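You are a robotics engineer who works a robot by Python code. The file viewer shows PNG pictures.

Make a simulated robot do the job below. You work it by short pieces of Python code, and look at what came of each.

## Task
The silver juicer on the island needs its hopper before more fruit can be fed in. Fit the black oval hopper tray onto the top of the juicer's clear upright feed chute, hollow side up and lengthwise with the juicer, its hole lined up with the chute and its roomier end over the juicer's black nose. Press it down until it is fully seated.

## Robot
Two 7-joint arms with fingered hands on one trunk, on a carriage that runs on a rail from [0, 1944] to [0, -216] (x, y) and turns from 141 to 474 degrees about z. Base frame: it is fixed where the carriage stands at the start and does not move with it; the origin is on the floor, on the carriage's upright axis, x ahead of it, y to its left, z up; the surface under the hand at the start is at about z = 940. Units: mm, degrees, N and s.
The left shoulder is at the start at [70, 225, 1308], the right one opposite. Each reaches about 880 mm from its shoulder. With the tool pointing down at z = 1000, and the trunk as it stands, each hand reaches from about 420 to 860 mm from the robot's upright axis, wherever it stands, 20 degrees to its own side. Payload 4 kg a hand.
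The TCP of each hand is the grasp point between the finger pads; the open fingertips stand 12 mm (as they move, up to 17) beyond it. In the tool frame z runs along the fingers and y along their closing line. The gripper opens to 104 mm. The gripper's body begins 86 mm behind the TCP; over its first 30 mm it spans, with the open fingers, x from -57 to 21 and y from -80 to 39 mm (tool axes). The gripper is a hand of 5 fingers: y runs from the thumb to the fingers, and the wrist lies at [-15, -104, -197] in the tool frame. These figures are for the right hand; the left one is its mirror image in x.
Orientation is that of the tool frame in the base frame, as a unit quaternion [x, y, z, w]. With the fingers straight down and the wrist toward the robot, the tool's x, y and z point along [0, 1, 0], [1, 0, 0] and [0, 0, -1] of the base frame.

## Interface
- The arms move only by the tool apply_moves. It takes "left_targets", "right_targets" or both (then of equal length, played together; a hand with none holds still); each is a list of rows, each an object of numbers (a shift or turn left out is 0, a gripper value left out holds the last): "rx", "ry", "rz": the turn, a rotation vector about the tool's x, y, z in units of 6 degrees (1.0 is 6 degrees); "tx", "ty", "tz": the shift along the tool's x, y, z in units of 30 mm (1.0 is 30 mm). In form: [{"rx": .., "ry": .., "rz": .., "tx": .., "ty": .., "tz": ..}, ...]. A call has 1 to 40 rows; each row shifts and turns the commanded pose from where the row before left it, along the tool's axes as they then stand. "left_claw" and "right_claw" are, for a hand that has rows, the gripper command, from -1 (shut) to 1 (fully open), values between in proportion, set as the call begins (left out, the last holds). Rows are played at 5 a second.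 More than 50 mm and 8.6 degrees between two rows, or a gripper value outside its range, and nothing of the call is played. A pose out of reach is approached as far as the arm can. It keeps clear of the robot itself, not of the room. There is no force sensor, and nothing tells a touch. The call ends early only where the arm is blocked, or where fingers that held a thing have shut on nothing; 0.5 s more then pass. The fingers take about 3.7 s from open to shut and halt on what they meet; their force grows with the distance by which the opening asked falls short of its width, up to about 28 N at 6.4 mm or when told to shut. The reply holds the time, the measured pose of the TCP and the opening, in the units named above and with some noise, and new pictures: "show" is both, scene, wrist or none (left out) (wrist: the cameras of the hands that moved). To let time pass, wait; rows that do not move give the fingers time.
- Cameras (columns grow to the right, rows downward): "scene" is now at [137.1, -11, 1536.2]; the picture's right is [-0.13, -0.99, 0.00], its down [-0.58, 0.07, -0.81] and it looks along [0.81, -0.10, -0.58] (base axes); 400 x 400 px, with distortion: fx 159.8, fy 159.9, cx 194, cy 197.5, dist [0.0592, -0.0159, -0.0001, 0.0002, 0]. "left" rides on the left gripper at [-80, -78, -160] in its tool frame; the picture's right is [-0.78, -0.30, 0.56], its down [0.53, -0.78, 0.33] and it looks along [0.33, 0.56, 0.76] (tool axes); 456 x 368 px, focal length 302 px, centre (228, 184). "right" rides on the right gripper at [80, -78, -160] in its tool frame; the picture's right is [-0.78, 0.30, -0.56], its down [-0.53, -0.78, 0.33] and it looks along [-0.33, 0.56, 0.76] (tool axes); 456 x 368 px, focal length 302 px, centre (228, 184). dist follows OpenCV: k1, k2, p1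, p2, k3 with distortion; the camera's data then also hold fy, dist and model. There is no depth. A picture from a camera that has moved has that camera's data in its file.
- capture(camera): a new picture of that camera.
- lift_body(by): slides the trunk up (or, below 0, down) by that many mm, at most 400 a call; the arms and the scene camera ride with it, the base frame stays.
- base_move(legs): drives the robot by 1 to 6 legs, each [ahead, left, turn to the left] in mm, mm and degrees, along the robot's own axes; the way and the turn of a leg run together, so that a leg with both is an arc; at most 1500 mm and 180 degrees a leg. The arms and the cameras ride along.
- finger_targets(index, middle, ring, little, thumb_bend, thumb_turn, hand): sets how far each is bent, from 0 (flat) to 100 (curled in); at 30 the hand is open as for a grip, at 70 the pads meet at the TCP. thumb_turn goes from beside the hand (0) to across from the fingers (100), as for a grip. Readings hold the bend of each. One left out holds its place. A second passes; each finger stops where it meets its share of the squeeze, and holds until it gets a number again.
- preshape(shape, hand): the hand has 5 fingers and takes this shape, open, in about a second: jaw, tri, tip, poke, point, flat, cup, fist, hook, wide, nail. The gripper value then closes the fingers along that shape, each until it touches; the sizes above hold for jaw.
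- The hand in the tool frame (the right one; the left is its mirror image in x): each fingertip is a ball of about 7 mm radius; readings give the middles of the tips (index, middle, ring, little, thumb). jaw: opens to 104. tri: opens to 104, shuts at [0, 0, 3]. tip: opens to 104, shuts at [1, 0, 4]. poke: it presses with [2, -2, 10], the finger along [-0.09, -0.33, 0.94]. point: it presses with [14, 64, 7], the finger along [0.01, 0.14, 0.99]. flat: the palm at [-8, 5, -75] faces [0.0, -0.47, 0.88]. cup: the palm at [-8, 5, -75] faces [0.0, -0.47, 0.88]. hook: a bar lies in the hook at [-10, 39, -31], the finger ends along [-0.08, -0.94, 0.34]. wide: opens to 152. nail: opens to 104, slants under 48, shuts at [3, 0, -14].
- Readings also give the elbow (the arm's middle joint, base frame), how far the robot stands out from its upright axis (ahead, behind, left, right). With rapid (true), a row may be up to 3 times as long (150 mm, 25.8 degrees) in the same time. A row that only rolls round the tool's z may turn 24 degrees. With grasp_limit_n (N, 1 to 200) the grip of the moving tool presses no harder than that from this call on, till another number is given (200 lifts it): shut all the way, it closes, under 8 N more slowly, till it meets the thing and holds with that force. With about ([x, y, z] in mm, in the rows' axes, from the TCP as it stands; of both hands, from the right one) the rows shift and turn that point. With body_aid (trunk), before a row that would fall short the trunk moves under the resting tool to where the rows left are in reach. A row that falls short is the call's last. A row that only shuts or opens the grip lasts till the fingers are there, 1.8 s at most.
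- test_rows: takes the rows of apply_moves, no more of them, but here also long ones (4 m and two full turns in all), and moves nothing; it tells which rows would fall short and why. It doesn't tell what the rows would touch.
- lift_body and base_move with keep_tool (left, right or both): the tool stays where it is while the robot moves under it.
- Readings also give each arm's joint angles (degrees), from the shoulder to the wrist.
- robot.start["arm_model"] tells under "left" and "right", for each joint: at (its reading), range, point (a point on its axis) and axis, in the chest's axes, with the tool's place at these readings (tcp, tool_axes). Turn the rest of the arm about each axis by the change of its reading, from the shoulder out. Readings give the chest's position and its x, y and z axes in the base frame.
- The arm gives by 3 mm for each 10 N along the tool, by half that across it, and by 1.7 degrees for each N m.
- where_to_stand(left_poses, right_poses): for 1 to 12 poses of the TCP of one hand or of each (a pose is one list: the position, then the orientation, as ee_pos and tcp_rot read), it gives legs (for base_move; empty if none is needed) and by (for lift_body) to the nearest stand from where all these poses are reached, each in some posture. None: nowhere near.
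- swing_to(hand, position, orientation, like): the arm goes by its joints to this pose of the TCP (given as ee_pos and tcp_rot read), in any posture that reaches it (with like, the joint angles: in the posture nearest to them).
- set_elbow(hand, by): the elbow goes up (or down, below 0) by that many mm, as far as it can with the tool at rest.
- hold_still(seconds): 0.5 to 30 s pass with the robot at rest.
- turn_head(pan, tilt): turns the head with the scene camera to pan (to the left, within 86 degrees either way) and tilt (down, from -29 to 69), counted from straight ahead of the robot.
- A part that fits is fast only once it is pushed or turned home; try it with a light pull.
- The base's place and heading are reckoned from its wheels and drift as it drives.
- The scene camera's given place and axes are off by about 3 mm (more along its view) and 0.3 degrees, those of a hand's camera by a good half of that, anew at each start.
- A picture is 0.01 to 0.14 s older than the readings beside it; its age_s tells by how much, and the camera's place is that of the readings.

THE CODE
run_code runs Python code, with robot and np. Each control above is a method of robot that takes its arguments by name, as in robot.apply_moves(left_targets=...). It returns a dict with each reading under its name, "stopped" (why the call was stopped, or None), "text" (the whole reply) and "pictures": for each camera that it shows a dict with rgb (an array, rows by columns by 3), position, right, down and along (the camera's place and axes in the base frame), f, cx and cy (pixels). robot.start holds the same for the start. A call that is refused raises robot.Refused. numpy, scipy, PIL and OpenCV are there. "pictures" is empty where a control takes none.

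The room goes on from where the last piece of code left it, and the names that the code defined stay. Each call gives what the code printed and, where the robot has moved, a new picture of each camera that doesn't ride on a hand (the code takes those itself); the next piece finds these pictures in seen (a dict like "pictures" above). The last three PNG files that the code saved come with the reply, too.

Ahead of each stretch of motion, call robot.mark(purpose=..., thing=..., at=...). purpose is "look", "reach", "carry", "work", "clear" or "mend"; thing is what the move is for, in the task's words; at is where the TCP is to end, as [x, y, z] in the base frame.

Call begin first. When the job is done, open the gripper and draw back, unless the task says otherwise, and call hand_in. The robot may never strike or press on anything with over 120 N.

Request:
begin()

```text
The code runs in /workdir/runs/start0.
clock: 0.0
left_ee_pos: [579.9, 184.2, 1377.8]
left_tcp_rot: [0.707, 0.707, 0.0, 0.0]
left_opening: 103.7
left_shape: jaw
left_bend: [30.0, 30.0, 30.0, 30.0, 30.0, 97.0]
left_fingertips: [[-6.0, 57.7, 3.0], [11.0, 58.5, 3.8], [28.1, 60.3, 0.3], [42.7, 57.5, -19.3], [0.0, -59.3, 2.2]]
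left_joint angles: [107.1, 38.8, -66.3, 92.2, -105.2, 101.1, -131.3]
left_elbow: [334.4, 424.6, 1398.1]
right_ee_pos: [462.3, -222.3, 1388.9]
right_tcp_rot: [0.707, 0.707, 0.0, 0.0]
right_opening: 103.8
right_shape: jaw
right_bend: [30.0, 30.0, 30.0, 30.0, 30.0, 97.0]
right_fingertips: [[6.5, 58.5, 3.1], [-10.6, 59.1, 3.4], [-27.7, 58.8, -0.1], [-42.9, 57.1, -18.4], [-0.4, -59.3, 2.4]]
right_joint angles: [102.8, 48.5, -50.2, 112.6, -97.5, 115.1, -123.2]
right_elbow: [299.4, -469.4, 1375.7]
trunk travel left (down, up): [-803.0, 137.0]
robot x, y, heading: [-3.7, -2.5, 0.1]
stands out: [656.0, 228.0, 2164.0, 549.0]
chest position: [0.1, 1.1, 1308.9]
chest axes: [[1.0, 0.0, 0.0], [0.0, 1.0, 0.0], [0.0, 0.0, 1.0]]
head pan, tilt: [-7.2, 35.5]
at 0 s; pictures: scene
```

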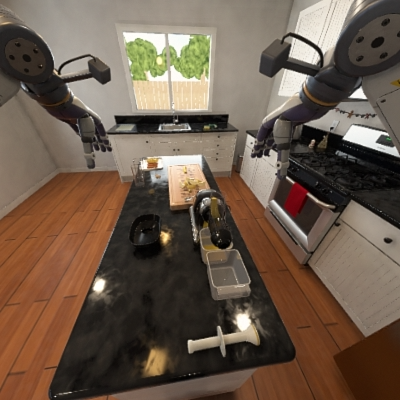

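```python
from PIL import Image
import cv2, json
print({k:(v if k not in('pictures','text') else None) for k,v in robot.start.items()})
def save(p,name,scale=2,crop=None):
    a=p['rgb']
    if crop: a=a[crop[1]:crop[3],crop[0]:crop[2]]
    Image.fromarray(a).resize((int(a.shape[1]*scale),int(a.shape[0]*scale)),Image.LANCZOS).save(name)
P0={}
for c in ['scene','left','right']:
    r=robot.capture(camera=c)
    P0[c]=r['pictures'][c]
    print(c,{k:v for k,v in P0[c].items() if k!='rgb'})
save(P0['scene'],'s.png',6,(110,150,270,320))
save(P0['left'],'l.png',2)
save(P0['right'],'r.png',2)
```

```text
{'stopped': None, 'text': None, 'clock': 0.0, 'left_ee_pos': [579.9, 184.2, 1377.8], 'left_tcp_rot': [0.707, 0.707, 0.0, 0.0], 'left_opening': 103.7, 'left_shape': 'jaw', 'left_bend': [30.0, 30.0, 30.0, 30.0, 30.0, 97.0], 'left_fingertips': [[-6.0, 57.7, 3.0], [11.0, 58.5, 3.8], [28.1, 60.3, 0.3], [42.7, 57.5, -19.3], [0.0, -59.3, 2.2]], 'left_joint angles': [107.1, 38.8, -66.3, 92.2, -105.2, 101.1, -131.3], 'left_elbow': [334.4, 424.6, 1398.1], 'right_ee_pos': [462.3, -222.3, 1388.9], 'right_tcp_rot': [0.707, 0.707, 0.0, 0.0], 'right_opening': 103.8, 'right_shape': 'jaw', 'right_bend': [30.0, 30.0, 30.0, 30.0, 30.0, 97.0], 'right_fingertips': [[6.5, 58.5, 3.1], [-10.6, 59.1, 3.4], [-27.7, 58.8, -0.1], [-42.9, 57.1, -18.4], [-0.4, -59.3, 2.4]], 'right_joint angles': [102.8, 48.5, -50.2, 112.6, -97.5, 115.1, -123.2], 'right_elbow': [299.4, -469.4, 1375.7], 'trunk travel left (down, up)': [-803.0, 137.0], 'robot x, y, heading': [-3.7, -2.5, 0.1], 'stands out': [656.0, 228.0, 2164.0, 549.0], 'chest position': [0.1, 1.1, 1308.9], 'chest axes': [[1.0, 0.0, 0.0], [0.0, 1.0, 0.0], [0.0, 0.0, 1.0]], 'head pan, tilt': [-7.2, 35.5], 'pictures': None, 'arm_model': {'left': {'at': [107.09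, 38.77, -66.29, 92.22, -105.24, 101.14, -131.25], 'range': [[-66.0, 170.0], [-23.0, 147.0], [-147.0, 147.0], [2.0, 144.0], [-164.0, 164.0], [-115.0, 115.0], [-172.0, 172.0]], 'point': [[70.0, 155.0, 0.0], [70.0, 225.0, 0.0], [146.0, 288.9, 23.4], [331.9, 423.6, 89.0], [388.2, 360.1, 149.6], [475.4, 199.6, 267.9], [508.5, 199.6, 224.0]], 'axis': [[0.0, -1.0, 0.0], [-0.2939, 0.0, 0.9558], [-0.7452, -0.6262, -0.2292], [0.5098, -0.3134, -0.8012], [-0.4007, 0.7376, -0.5435], [0.6005, 0.6595, 0.4523], [-0.6016, -0.0001, 0.7988]], 'slides': [False, False, False, False, False, False, False], 'tcp': [579.8, 184.6, 70.6], 'tool_axes': [[-0.0002, 1.0, 0.0], [1.0, 0.0002, -0.0003], [-0.0003, 0.0, -1.0]]}, 'right': {'at': [102.76, 48.51, -50.24, 112.59, -97.52, 115.14, -123.16], 'range': [[-66.0, 170.0], [-23.0, 147.0], [-147.0, 147.0], [2.0, 144.0], [-164.0, 164.0], [-115.0, 115.0], [-172.0, 172.0]], 'point': [[70.0, -155.0, 0.0], [70.0, -225.0, 0.0], [135.9, -301.4, 14.9], [298.0, -469.5, 64.8], [327.5, -401.8, 138.5], [358.0, -236.9, 277.1], [391.1, -236.9, 233.2]], 'axis': [[0.0, -1.0, 0.0], [0.2209, 0.0, -0.9753], [0.6461, -0.7491, 0.1463], [-0.6371, -0.4237, 0.6439], [0.1399, 0.7579, 0.6372], [-0.6681, 0.5472, -0.5042], [0.6021, -0.0005, -0.7984]], 'slides': [False, False, False, False, False, False, False], 'tcp': [462.5, -222.0, 79.9], 'tool_axes': [[0.0005, 1.0, -0.0002], [1.0, -0.0005, 0.0004], [0.0004, -0.0002, -1.0]]}}}
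scene {'position': array([ 137.1,  -11. , 1536.2]), 'right': array([-0.1252, -0.9921,  0.    ]), 'down': array([-0.5762,  0.0727, -0.8141]), 'along': array([ 0.8077, -0.102 , -0.5807]), 'f': 159.8, 'cx': 194.0, 'cy': 197.5, 'fy': 159.9, 'dist': array([ 0.0592, -0.0159, -0.0001,  0.0002,  0.    ]), 'model': 'radial', 'age_s': 0.039}
left {'position': array([ 502.8,  103.7, 1539. ]), 'right': array([-0.295 , -0.7767, -0.5565]), 'down': array([-0.7771,  0.534 , -0.3332]), 'along': array([ 0.5559,  0.3342, -0.7611]), 'f': 301.6, 'cx': 228.0, 'cy': 184.0, 'age_s': 0.026}
right {'position': array([ 384.9, -142.5, 1547.2]), 'right': array([ 0.2963, -0.7761,  0.5565]), 'down': array([-0.7777, -0.5343, -0.3312]), 'along': array([ 0.5544, -0.3347, -0.7619]), 'f': 301.6, 'cx': 228.0, 'cy': 184.0, 'age_s': 0.016}
at 0 s; pictures: s.png, l.png, r.png
```

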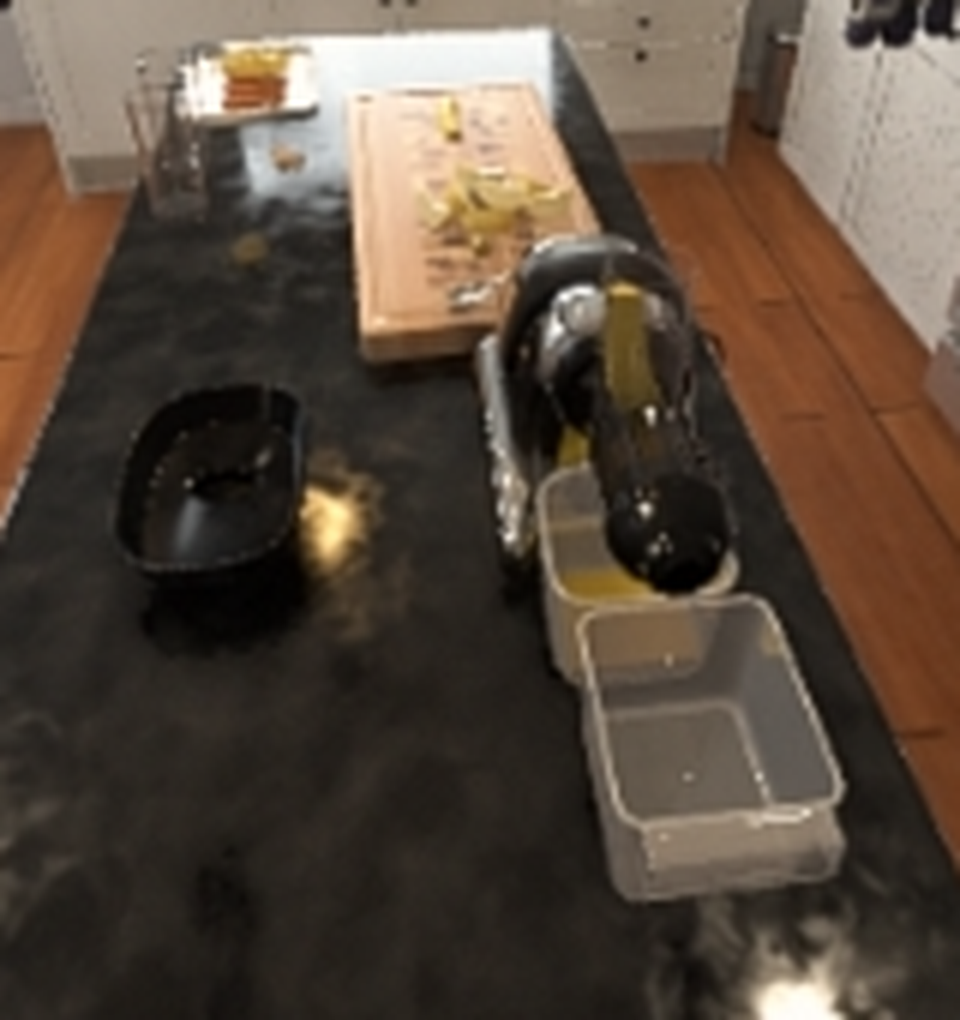

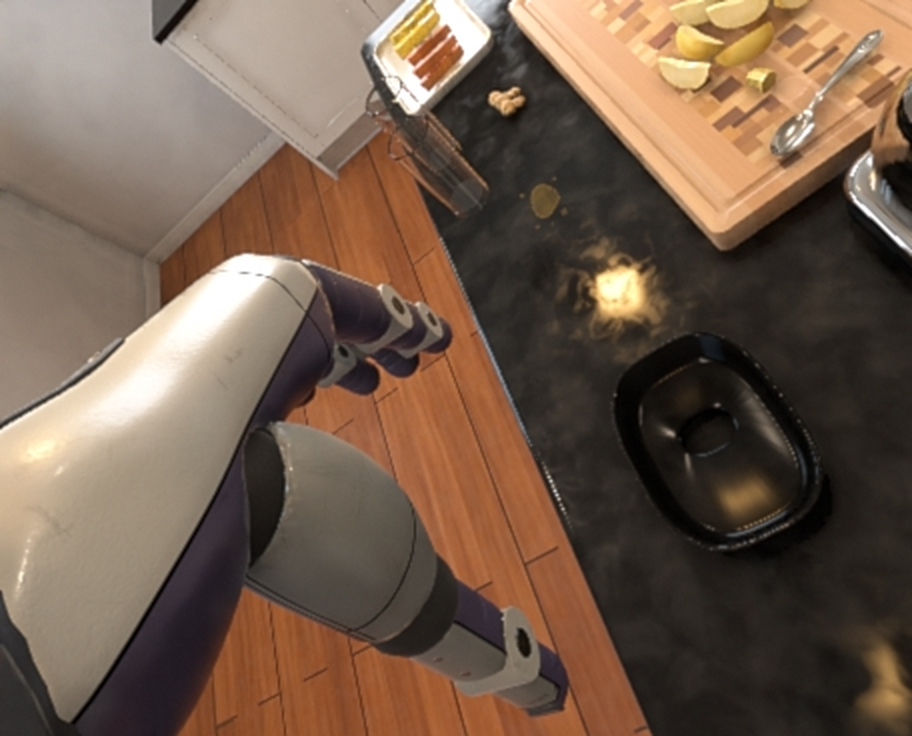

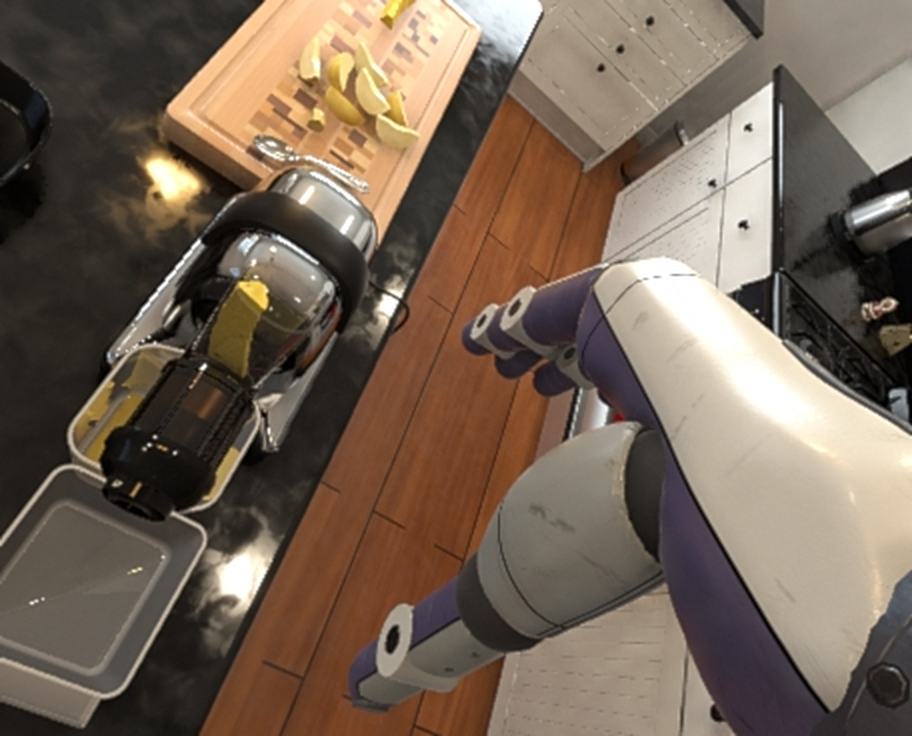

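```python
def cap(c,n=8):
    ps=[robot.capture(camera=c)['pictures'][c] for i in range(n)]
    p=dict(ps[-1]); p['rgbf']=np.mean([q['rgb'].astype(float) for q in ps],0); p['rgb']=p['rgbf'].round().astype(np.uint8)
    for k in ['position','right','down','along']:
        p[k]=np.mean([q[k] for q in ps],0)
    return p
def zoom(p,name,crop,scale=6,gamma=1.0,grid=10,pts=None,lines=None):
    a=p.get('rgbf',p['rgb']).astype(np.float32)[crop[1]:crop[3],crop[0]:crop[2]]
    a=255*(np.clip(a,0,255)/255)**gamma
    a=cv2.resize(a,None,fx=scale,fy=scale,interpolation=cv2.INTER_CUBIC).clip(0,255).astype(np.uint8).copy()
    tf=lambda u,v:(int(round((u-crop[0]+.5)*scale-.5)),int(round((v-crop[1]+.5)*scale-.5)))
    if grid:
        for u in range((crop[0]//grid+1)*grid,crop[2],grid):
            x=tf(u,0)[0]; cv2.line(a,(x,0),(x,8),(0,255,255),1); cv2.putText(a,str(u),(x-12,20),0,.35,(0,255,255),1)
        for v in range((crop[1]//grid+1)*grid,crop[3],grid):
            y=tf(0,v)[1]; cv2.line(a,(0,y),(8,y),(0,255,255),1); cv2.putText(a,str(v),(10,y+4),0,.35,(0,255,255),1)
    if pts is not None:
        for u,v in pts: cv2.circle(a,tf(u,v),1,(255,0,0),-1)
    if lines is not None:
        for L in lines:
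            cv2.polylines(a,[np.array([tf(u,v) for u,v in L],np.int32)],False,(0,255,0),1)
    Image.fromarray(a).save(name)
def ray(p,u,v):
    if 'dist' in p and p['dist'] is not None:
        K=np.array([[p['f'],0,p['cx']],[0,p['fy'],p['cy']],[0,0,1]])
        x,y=cv2.undistortPoints(np.array([[[u,v]]],float),K,np.array(p['dist']))[0,0]
    else: x,y=(u-p['cx'])/p['f'],(v-p['cy'])/p['f']
    d=p['right']*x+p['down']*y+p['along']; return d/np.linalg.norm(d)
def onz(p,u,v,z):
    d=ray(p,u,v); return p['position']+d*(z-p['position'][2])/d[2]
def proj(p,X):
    X=np.atleast_2d(X)-p['position']
    x=X@p['right']/(X@p['along']); y=X@p['down']/(X@p['along'])
    if 'dist' in p and p['dist'] is not None:
        k1,k2,p1,p2,k3=p['dist']; r2=x*x+y*y; s=1+k1*r2+k2*r2**2+k3*r2**3
        x,y=x*s+2*p1*x*y+p2*(r2+2*x*x), y*s+p1*(r2+2*y*y)+2*p2*x*y
    return np.c_[p['cx']+p['f']*x,p['cy']+p.get('fy',p['f'])*y]
def tri(obs):
    A=np.zeros((3,3));b=np.zeros(3)
    for p,u,v in obs:
        d=ray(p,u,v);M=np.eye(3)-np.outer(d,d);A+=M;b+=M@p['position']
    X=np.linalg.solve(A,b)
    return X,[np.round(proj(p,X)[0]-[u,v],1) for p,u,v in obs]
np.set_printoptions(precision=2,suppress=True)
A0={c:cap(c) for c in ['scene','left','right']}
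zoom(A0['left'],'l.png',(295,155,425,290),8,0.55)
zoom(A0['right'],'r.png',(30,75,200,270),6,0.6)
zoom(A0['scene'],'s.png',(120,180,245,260),9,0.55)
```

```text
at 0 s; pictures: l.png, r.png, s.png
```

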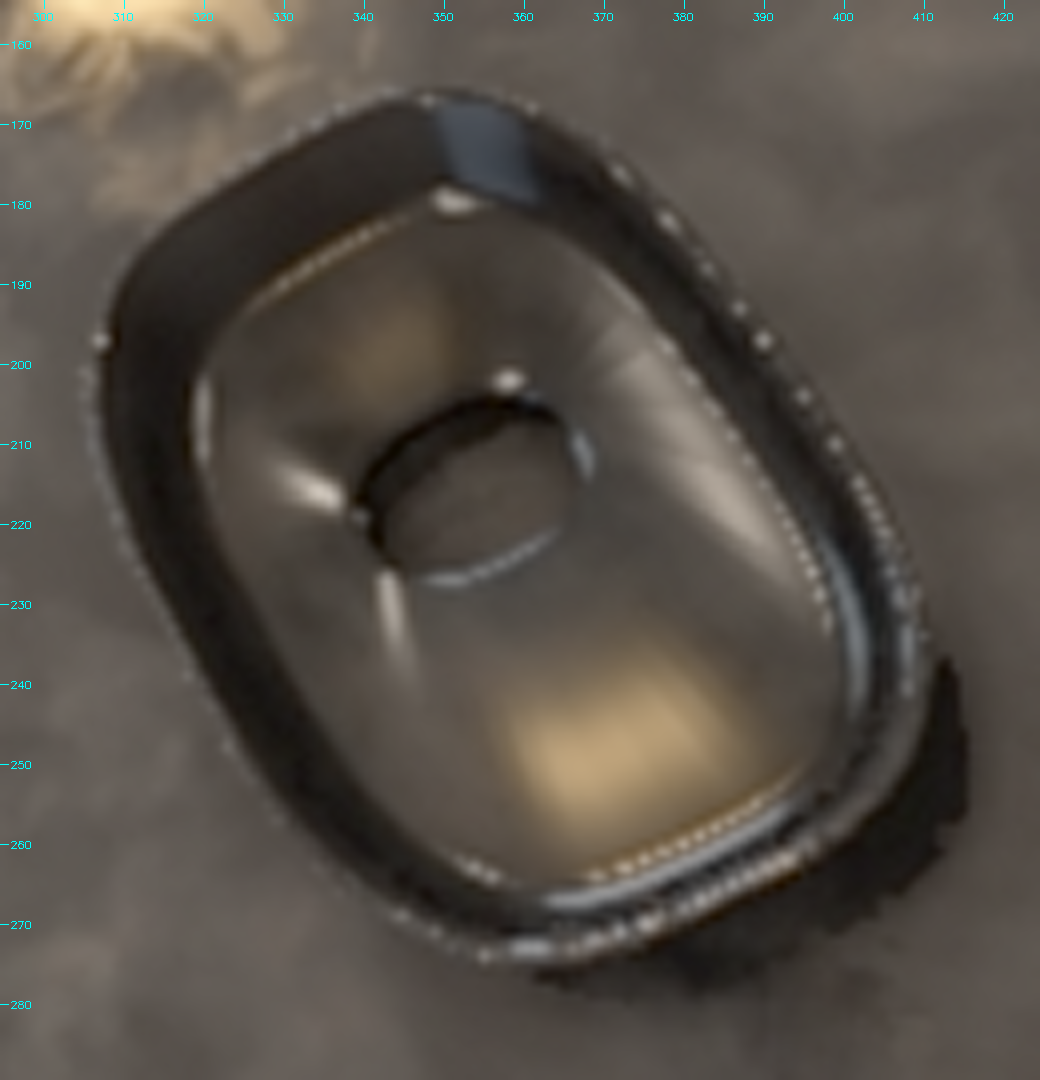

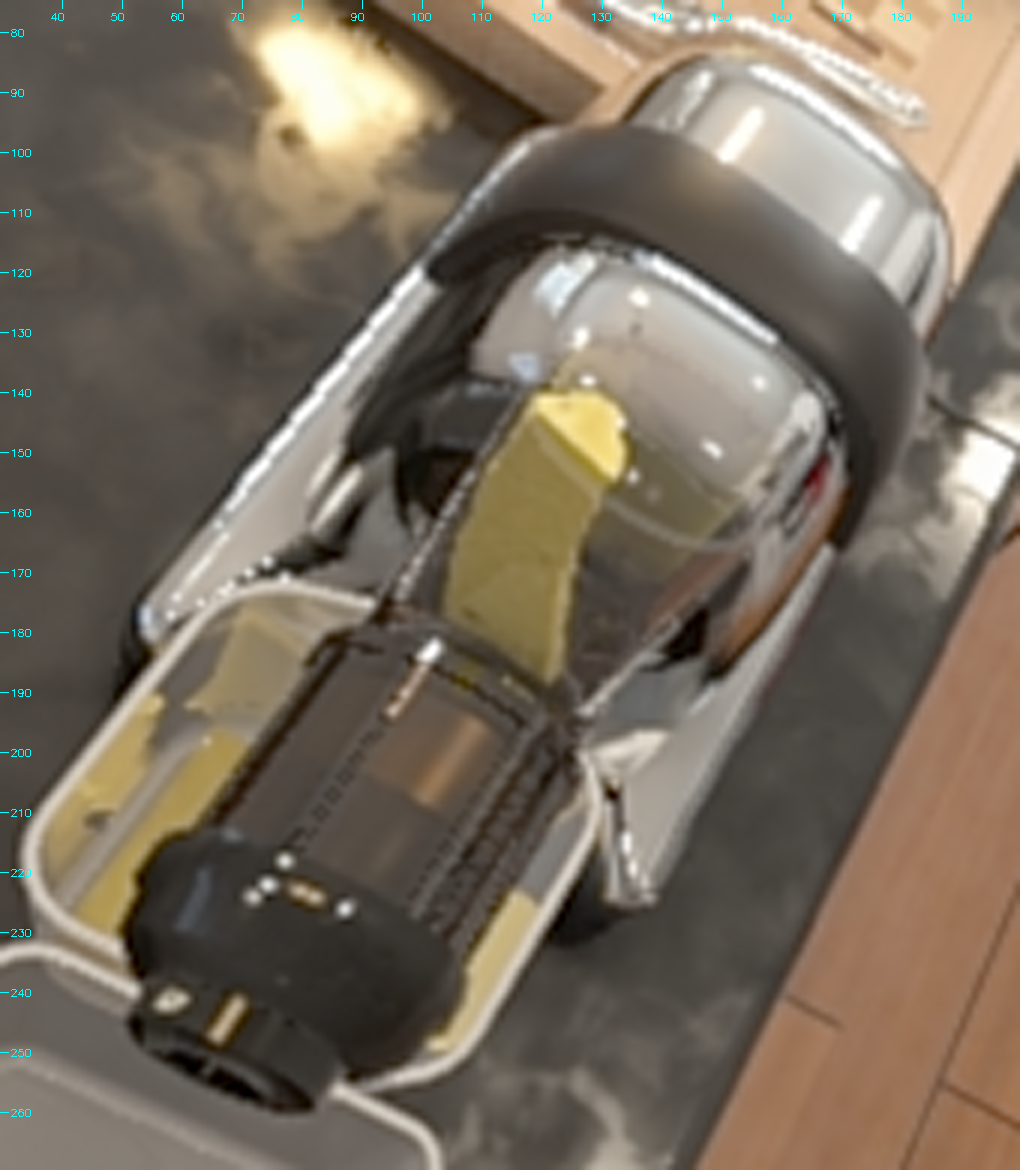

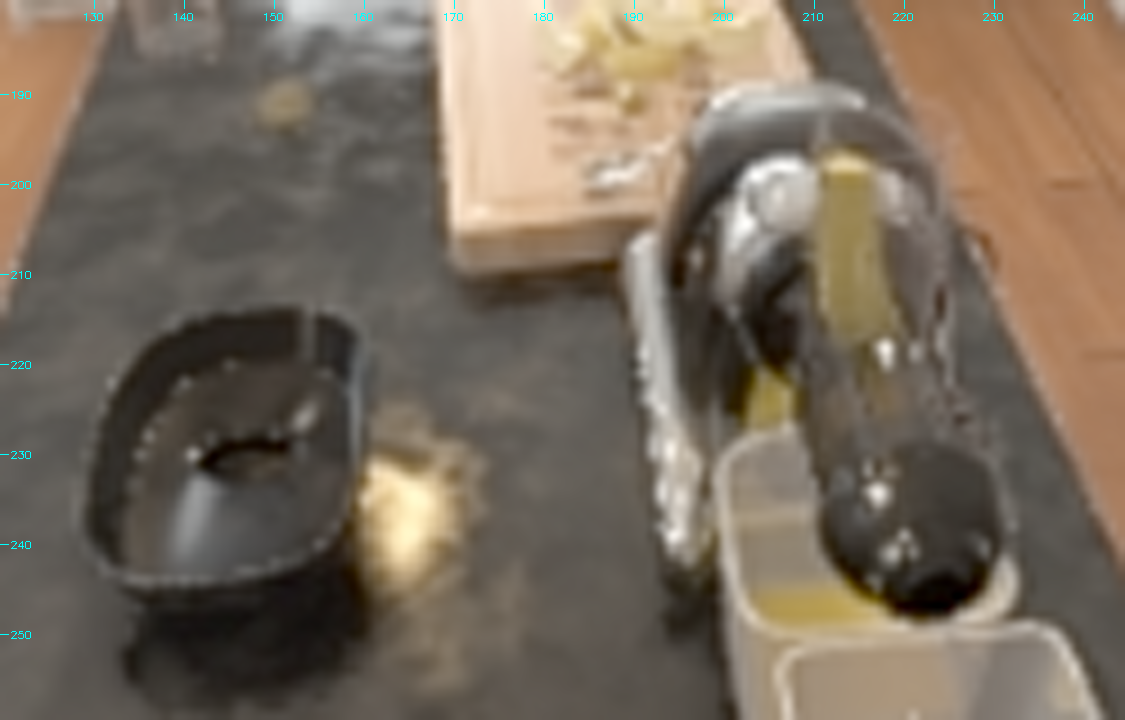

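```python
A0={c:cap(c,24) for c in ['scene','left','right']}
zoom(A0['right'],'r.png',(85,115,175,205),12,0.7,grid=5)
zoom(A0['right'],'r2.png',(0,20,60,130),9,0.5,grid=10)
zoom(A0['scene'],'s.png',(190,182,240,252),16,0.6,grid=5)
for z in (940,970,990,1000):
    print(z,[onz(A0['left'],u,v,z) for u,v in [(328,173),(380,269),(315,230),(392,200)]], [onz(A0['scene'],u,v,z) for u,v in [(149,214),(141,245),(129,232),(160,227)]])
print(tri([(A0['right'],127,145),(A0['scene'],214,197.5)]))
print(tri([(A0['right'],66,254),(A0['scene'],223,246)]))
print(tri([(A0['left'],361,125),(A0['scene'],170.5,210)]))
```

```text
940 [array([814.94, 140.4 , 940.  ]), array([602.09, 152.9 , 940.  ]), array([719.79, 221.72, 940.  ]), array([699.03,  70.57, 940.  ])] [array([840.39, 153.66, 940.  ]), array([631.1 , 167.11, 940.  ]), array([718.08, 236.01, 940.  ]), array([731.79,  88.22, 940.  ])]
970 [array([799.31, 138.57, 970.  ]), array([597.12, 150.43, 970.  ]), array([708.93, 215.81, 970.  ]), array([689.21,  72.23, 970.  ])] [array([805.  , 145.37, 970.  ]), array([606.24, 158.15, 970.  ]), array([688.84, 223.58, 970.  ]), array([701.86,  83.22, 970.  ])]
990 [array([788.89, 137.34, 990.  ]), array([593.8 , 148.79, 990.  ]), array([701.68, 211.87, 990.  ]), array([682.65,  73.33, 990.  ])] [array([781.41, 139.85, 990.  ]), array([589.67, 152.17, 990.  ]), array([669.35, 215.3 , 990.  ]), array([681.91,  79.9 , 990.  ])]
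1000 [array([ 783.67,  136.73, 1000.  ]), array([ 592.14,  147.97, 1000.  ]), array([ 698.06,  209.9 , 1000.  ]), array([ 679.38,   73.89, 1000.  ])] [array([ 769.61,  137.09, 1000.  ]), array([ 581.38,  149.19, 1000.  ]), array([ 659.61,  211.15, 1000.  ]), array([ 671.94,   78.23, 1000.  ])]
(array([ 601.14, -144.12, 1195.57]), [array([-0.2, -0.5]), array([0.2, 0.1])])
(array([ 474.76, -157.11, 1078.27]), [array([-1.2, -1.8]), array([0.9, 0.3])])
(array([876.7 ,  33.12, 927.7 ]), [array([-0.8,  1.2]), array([ 0.4, -0.2])])
at 0 s; pictures: r.png, r2.png, s.png
```

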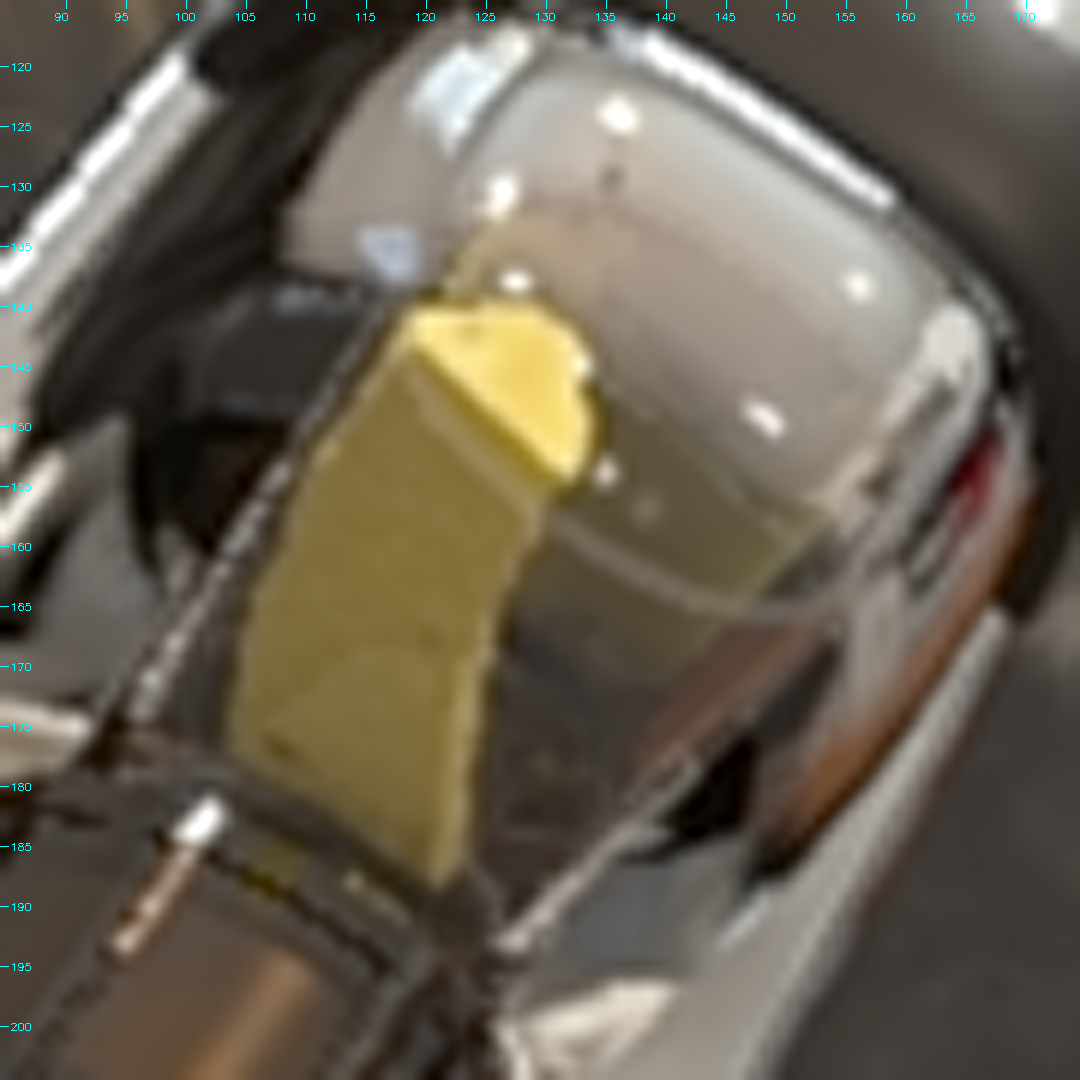

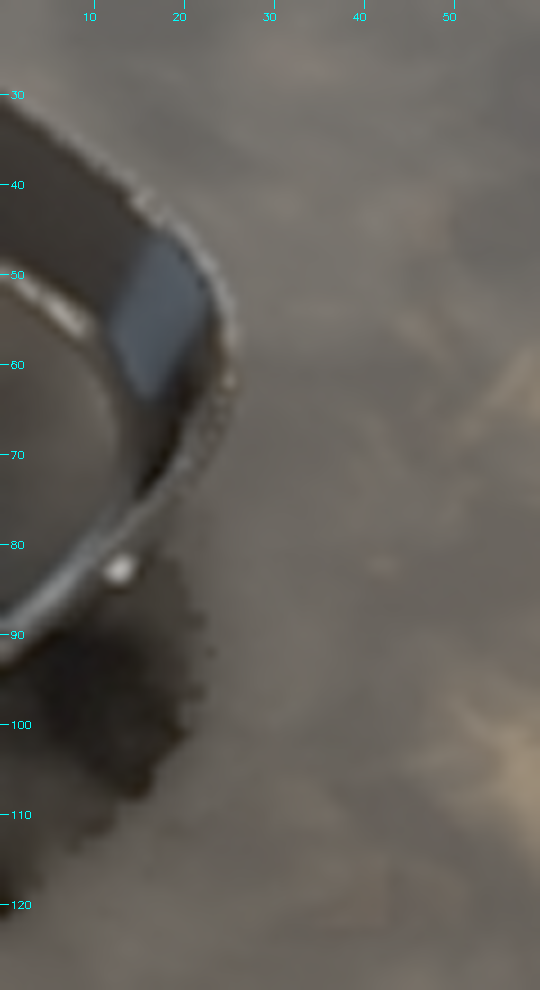

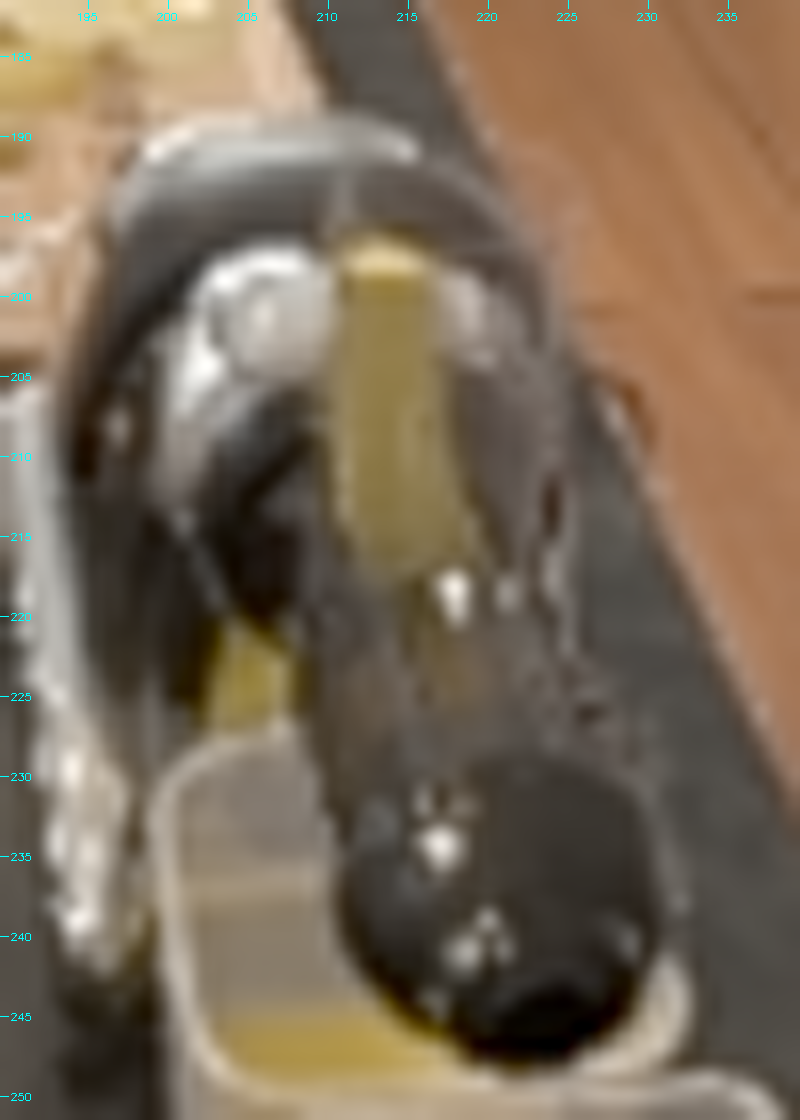

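```python
from scipy.optimize import least_squares
from scipy.spatial.transform import Rotation as Rot
from scipy.spatial import cKDTree
def z2p(pts,crop,scale): return np.array([((x+.5)/scale-.5+crop[0],(y+.5)/scale-.5+crop[1]) for x,y in pts])
def sup(a,b,n,N=720):
    t=np.linspace(0,2*np.pi,N); c,s=np.cos(t),np.sin(t)
    r=(np.abs(c/a)**n+np.abs(s/b)**n)**(-1/n)
    return np.c_[r*c,r*s,0*t]
def cdist(uv,pts):
    # signed distance of pts to polyline uv
    i=cKDTree(uv[:-1]).query(pts)[1]
    t=uv[(i+1)%(len(uv)-1)]-uv[i-1 if False else (i-1)%(len(uv)-1)]; t/=np.linalg.norm(t,axis=1)[:,None]
    d=pts-uv[i]; return d[:,0]*t[:,1]-d[:,1]*t[:,0]
rimL=z2p([(100,340),(88,375),(97,450),(118,520),(140,575),(190,675),(228,745),(275,820),(400,914),(437,933),(486,955),(530,950),(600,942),(700,905),(800,855),(870,800),(908,740),(915,640),(900,580),(862,490),(835,443),(804,397),(764,340),(710,268),(668,220),(620,172),(532,107),(480,95),(428,97),(385,95),(340,108),(293,133),(245,163),(180,205),(130,255)],(295,155),8)
rimR=z2p([(10,100),(70,145),(140,200),(190,245),(222,300),(230,380),(210,430),(175,485),(100,550),(20,620)],(0,20),9)
rimS=z2p([(112,383),(165,328),(230,310),(310,310),(355,330),(365,380),(360,450),(350,500),(320,545),(270,570),(200,582),(125,578),(92,545),(87,490),(97,430)],(120,180),9)
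def rimpts(q):
    x,y,z,yaw,pit,rol,a,b,n=q
    return Rot.from_euler('ZYX',[yaw,pit,rol],degrees=True).apply(sup(a,b,n))+[x,y,z]
def res(q,flat):
    X=rimpts(q)
    return np.r_[cdist(proj(A0['left'],X),rimL),cdist(proj(A0['right'],X),rimR),cdist(proj(A0['scene'],X),rimS),flat*q[4],flat*q[5]]
for flat in (10,0):
    s=least_squares(res,[690,143,985,-3,0,0,97,69,3],args=(flat,)); print(s.x,np.std(s.fun))
    if flat: qH=s.x
X=rimpts(s.x)
zoom(A0['left'],'l.png',(295,155,425,290),8,0.55,lines=[proj(A0['left'],X)])
zoom(A0['scene'],'s.png',(120,200,170,260),14,0.55,lines=[proj(A0['scene'],X)])
# high-pass of chute
a=A0['right']['rgbf'].astype(np.float32).mean(2)
hp=np.log(a+10)-cv2.GaussianBlur(np.log(a+10),(0,0),1.5)
zoom({'rgb':np.repeat((128+1500*hp).clip(0,255)[...,None],3,2)},'r.png',(95,115,175,195),12,1,grid=5)
print(tri([(A0['left'],272,100),(A0['scene'],151,191)]))
```

```text
[690.77 143.31 989.77  -0.22   0.01   0.    96.4   70.16   2.9 ] 0.6394332829240877
[691.32 143.3  990.09   0.19   2.1    0.24  97.86  70.09   2.88] 0.6239078654235442
(array([1092.08,  164.35,  932.14]), [array([-0.5,  0.8]), array([ 0.3, -0.2])])
at 0 s; pictures: l.png, s.png, r.png
```

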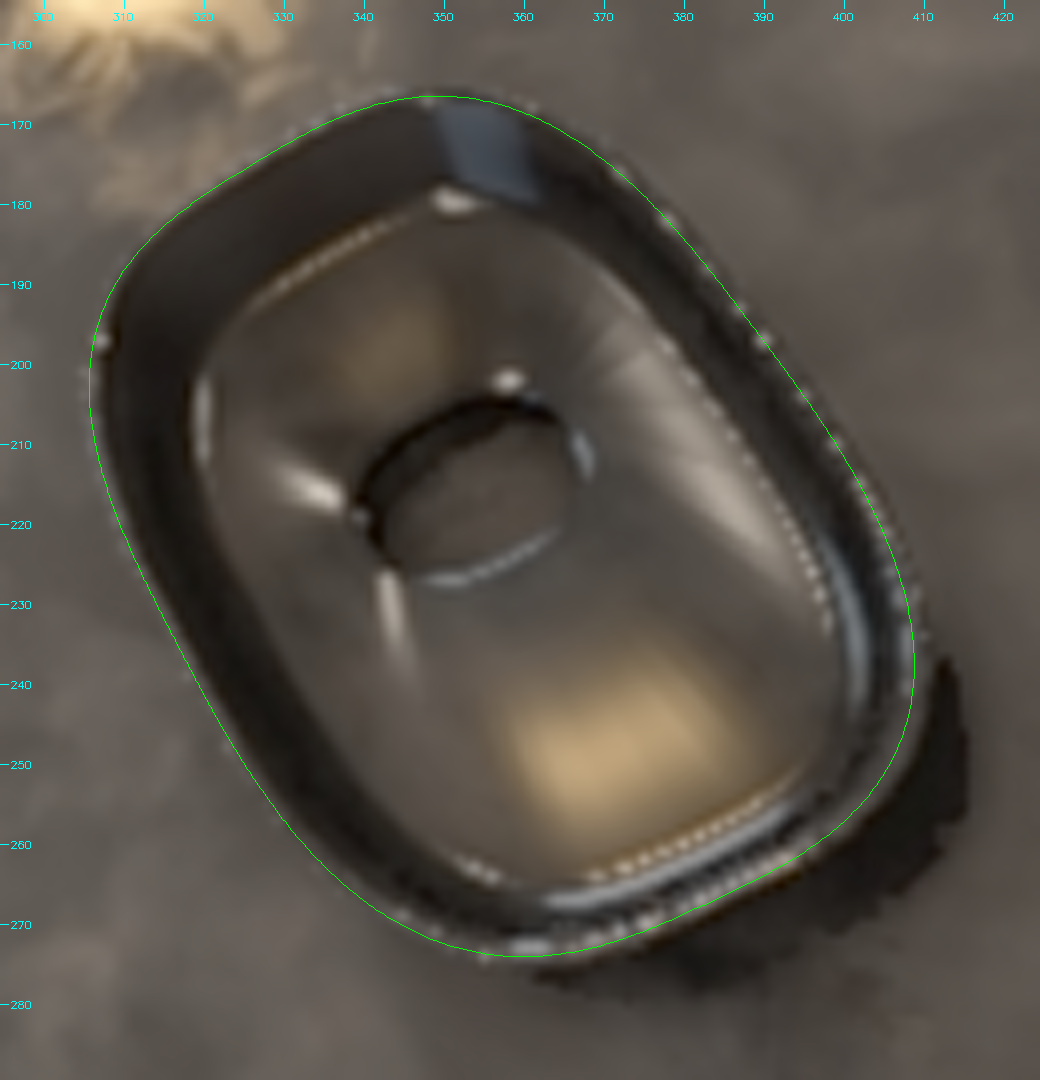

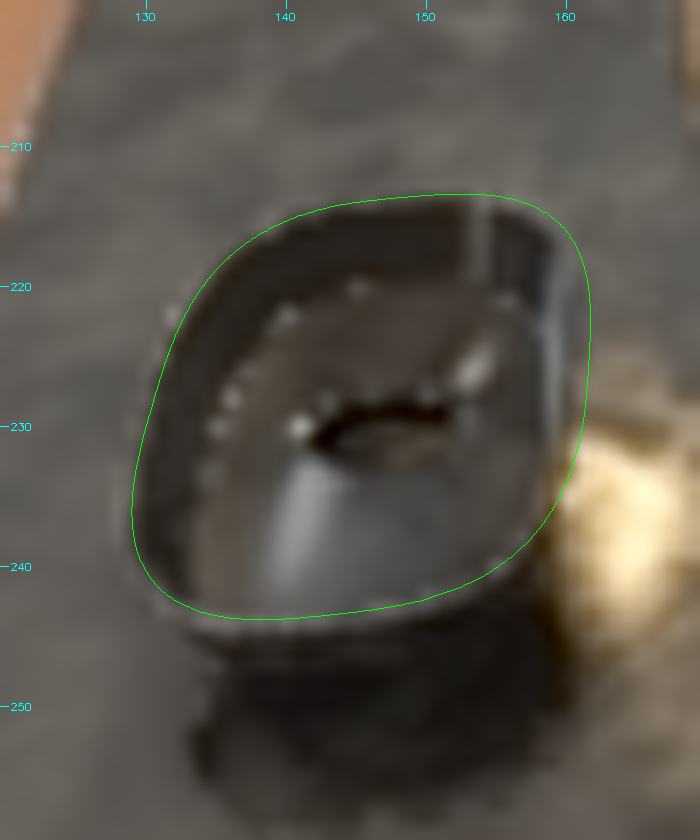

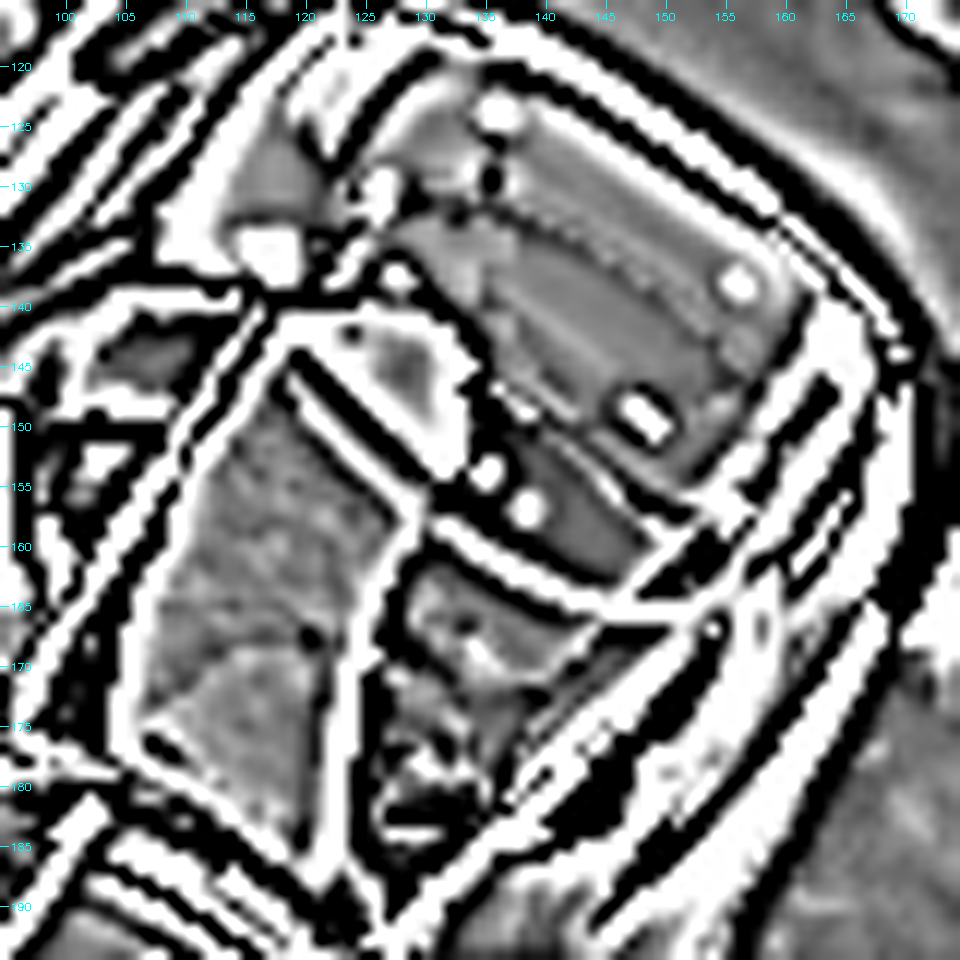

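```python
def ortho(p,cx,cy,z,half,mmpp,name,gamma=.6,hp=0,curves=None,grid=20,T=None):
    n=int(2*half/mmpp); g=(np.arange(n)-n/2)*mmpp
    Y,X=np.meshgrid(cy-g,cx-g); W=np.c_[X.ravel(),Y.ravel(),np.full(X.size,z)]
    if T is not None: W=T[0].apply(W)+T[1]
    uv=proj(p,W).reshape(n,n,2).astype(np.float32)
    a=p.get('rgbf',p['rgb']).astype(np.float32)
    if hp:
        l=np.log(a+10); a=(128+hp*(l-cv2.GaussianBlur(l,(0,0),2))).clip(0,255)
    else: a=255*(a/255)**gamma
    o=cv2.remap(a,uv[...,0],uv[...,1],cv2.INTER_CUBIC).clip(0,255).astype(np.uint8).copy()
    tf=lambda x,y:(int(round((cy-y)/mmpp+n/2)),int(round((cx-x)/mmpp+n/2)))
    xs=range(int((cx-half)//grid+1)*grid,int(cx+half),grid); ys=range(int((cy-half)//grid+1)*grid,int(cy+half),grid)
    for x in xs:
        cv2.putText(o,str(x),(2,tf(x,0)[1]+4),0,.4,(0,255,255),1)
        for y in ys: cv2.circle(o,tf(x,y),1,(0,255,255),-1)
    for y in ys: cv2.putText(o,str(y),(tf(0,y)[0]-14,12),0,.4,(0,255,255),1)
    for C in (curves or []):
        for q in C[::10]: cv2.circle(o,tf(q[0],q[1]),1,(255,0,0),-1)
    Image.fromarray(o).save(name)
ortho(A0['right'],595,-160,1200,50,.12,'r.png',hp=500,grid=10)
ortho(A0['left'],690,143,990,120,.27,'l.png',gamma=.5)
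ortho(A0['right'],680,-160,1078,260,.55,'r2.png',gamma=.6,grid=40)
print(tri([(A0['left'],339.5,221),(A0['scene'],141.3,231.5)]),tri([(A0['left'],366,210),(A0['scene'],152.7,230.5)]))
print(tri([(A0['right'],120,137),(A0['scene'],210.3,196.5)]),tri([(A0['right'],159,159),(A0['scene'],226,196)]))
def Rdown(yaw): return Rot.from_euler('z',yaw,degrees=True)*Rot.from_quat([.70711,.70711,0,0])
for yaw,dx,dy in [(-90,0,68),(0,-94,0),(0,94,0),(-90,0,-68),(-45,-75,50)]:
    q=list(Rdown(yaw).as_quat())
    print(yaw,dx,dy,robot.where_to_stand(left_poses=[[690+dx,143+dy,975]+q,[570+dx,-160+dy,1280]+q,[570+dx,-160+dy,1220]+q])['text'])
```

```text
(array([708.84, 172.83, 945.61]), [array([-1.1,  1.1]), array([ 0.6, -0.2])]) (array([701.21, 118.87, 952.23]), [array([-0.5,  0.5]), array([ 0.3, -0.1])])
(array([ 603.68, -131.23, 1199.08]), [array([-0.5, -1. ]), array([0.3, 0.1])]) (array([ 610.82, -190.24, 1192.52]), [array([0.5, 1. ]), array([-0.4, -0.2])])
-90 0 68 legs: [[0.0, 0.0, -30.0]]
by: -100.0
0 -94 0 legs: []
by: 0.0
0 94 0 legs: [[0.0, 0.0, -30.0]]
by: 0.0
-90 0 -68 legs: [[0.0, 0.0, -30.0]]
by: 0.0
-45 -75 50 legs: []
by: 0.0
at 0 s; pictures: scene, r.png, l.png, r2.png
```

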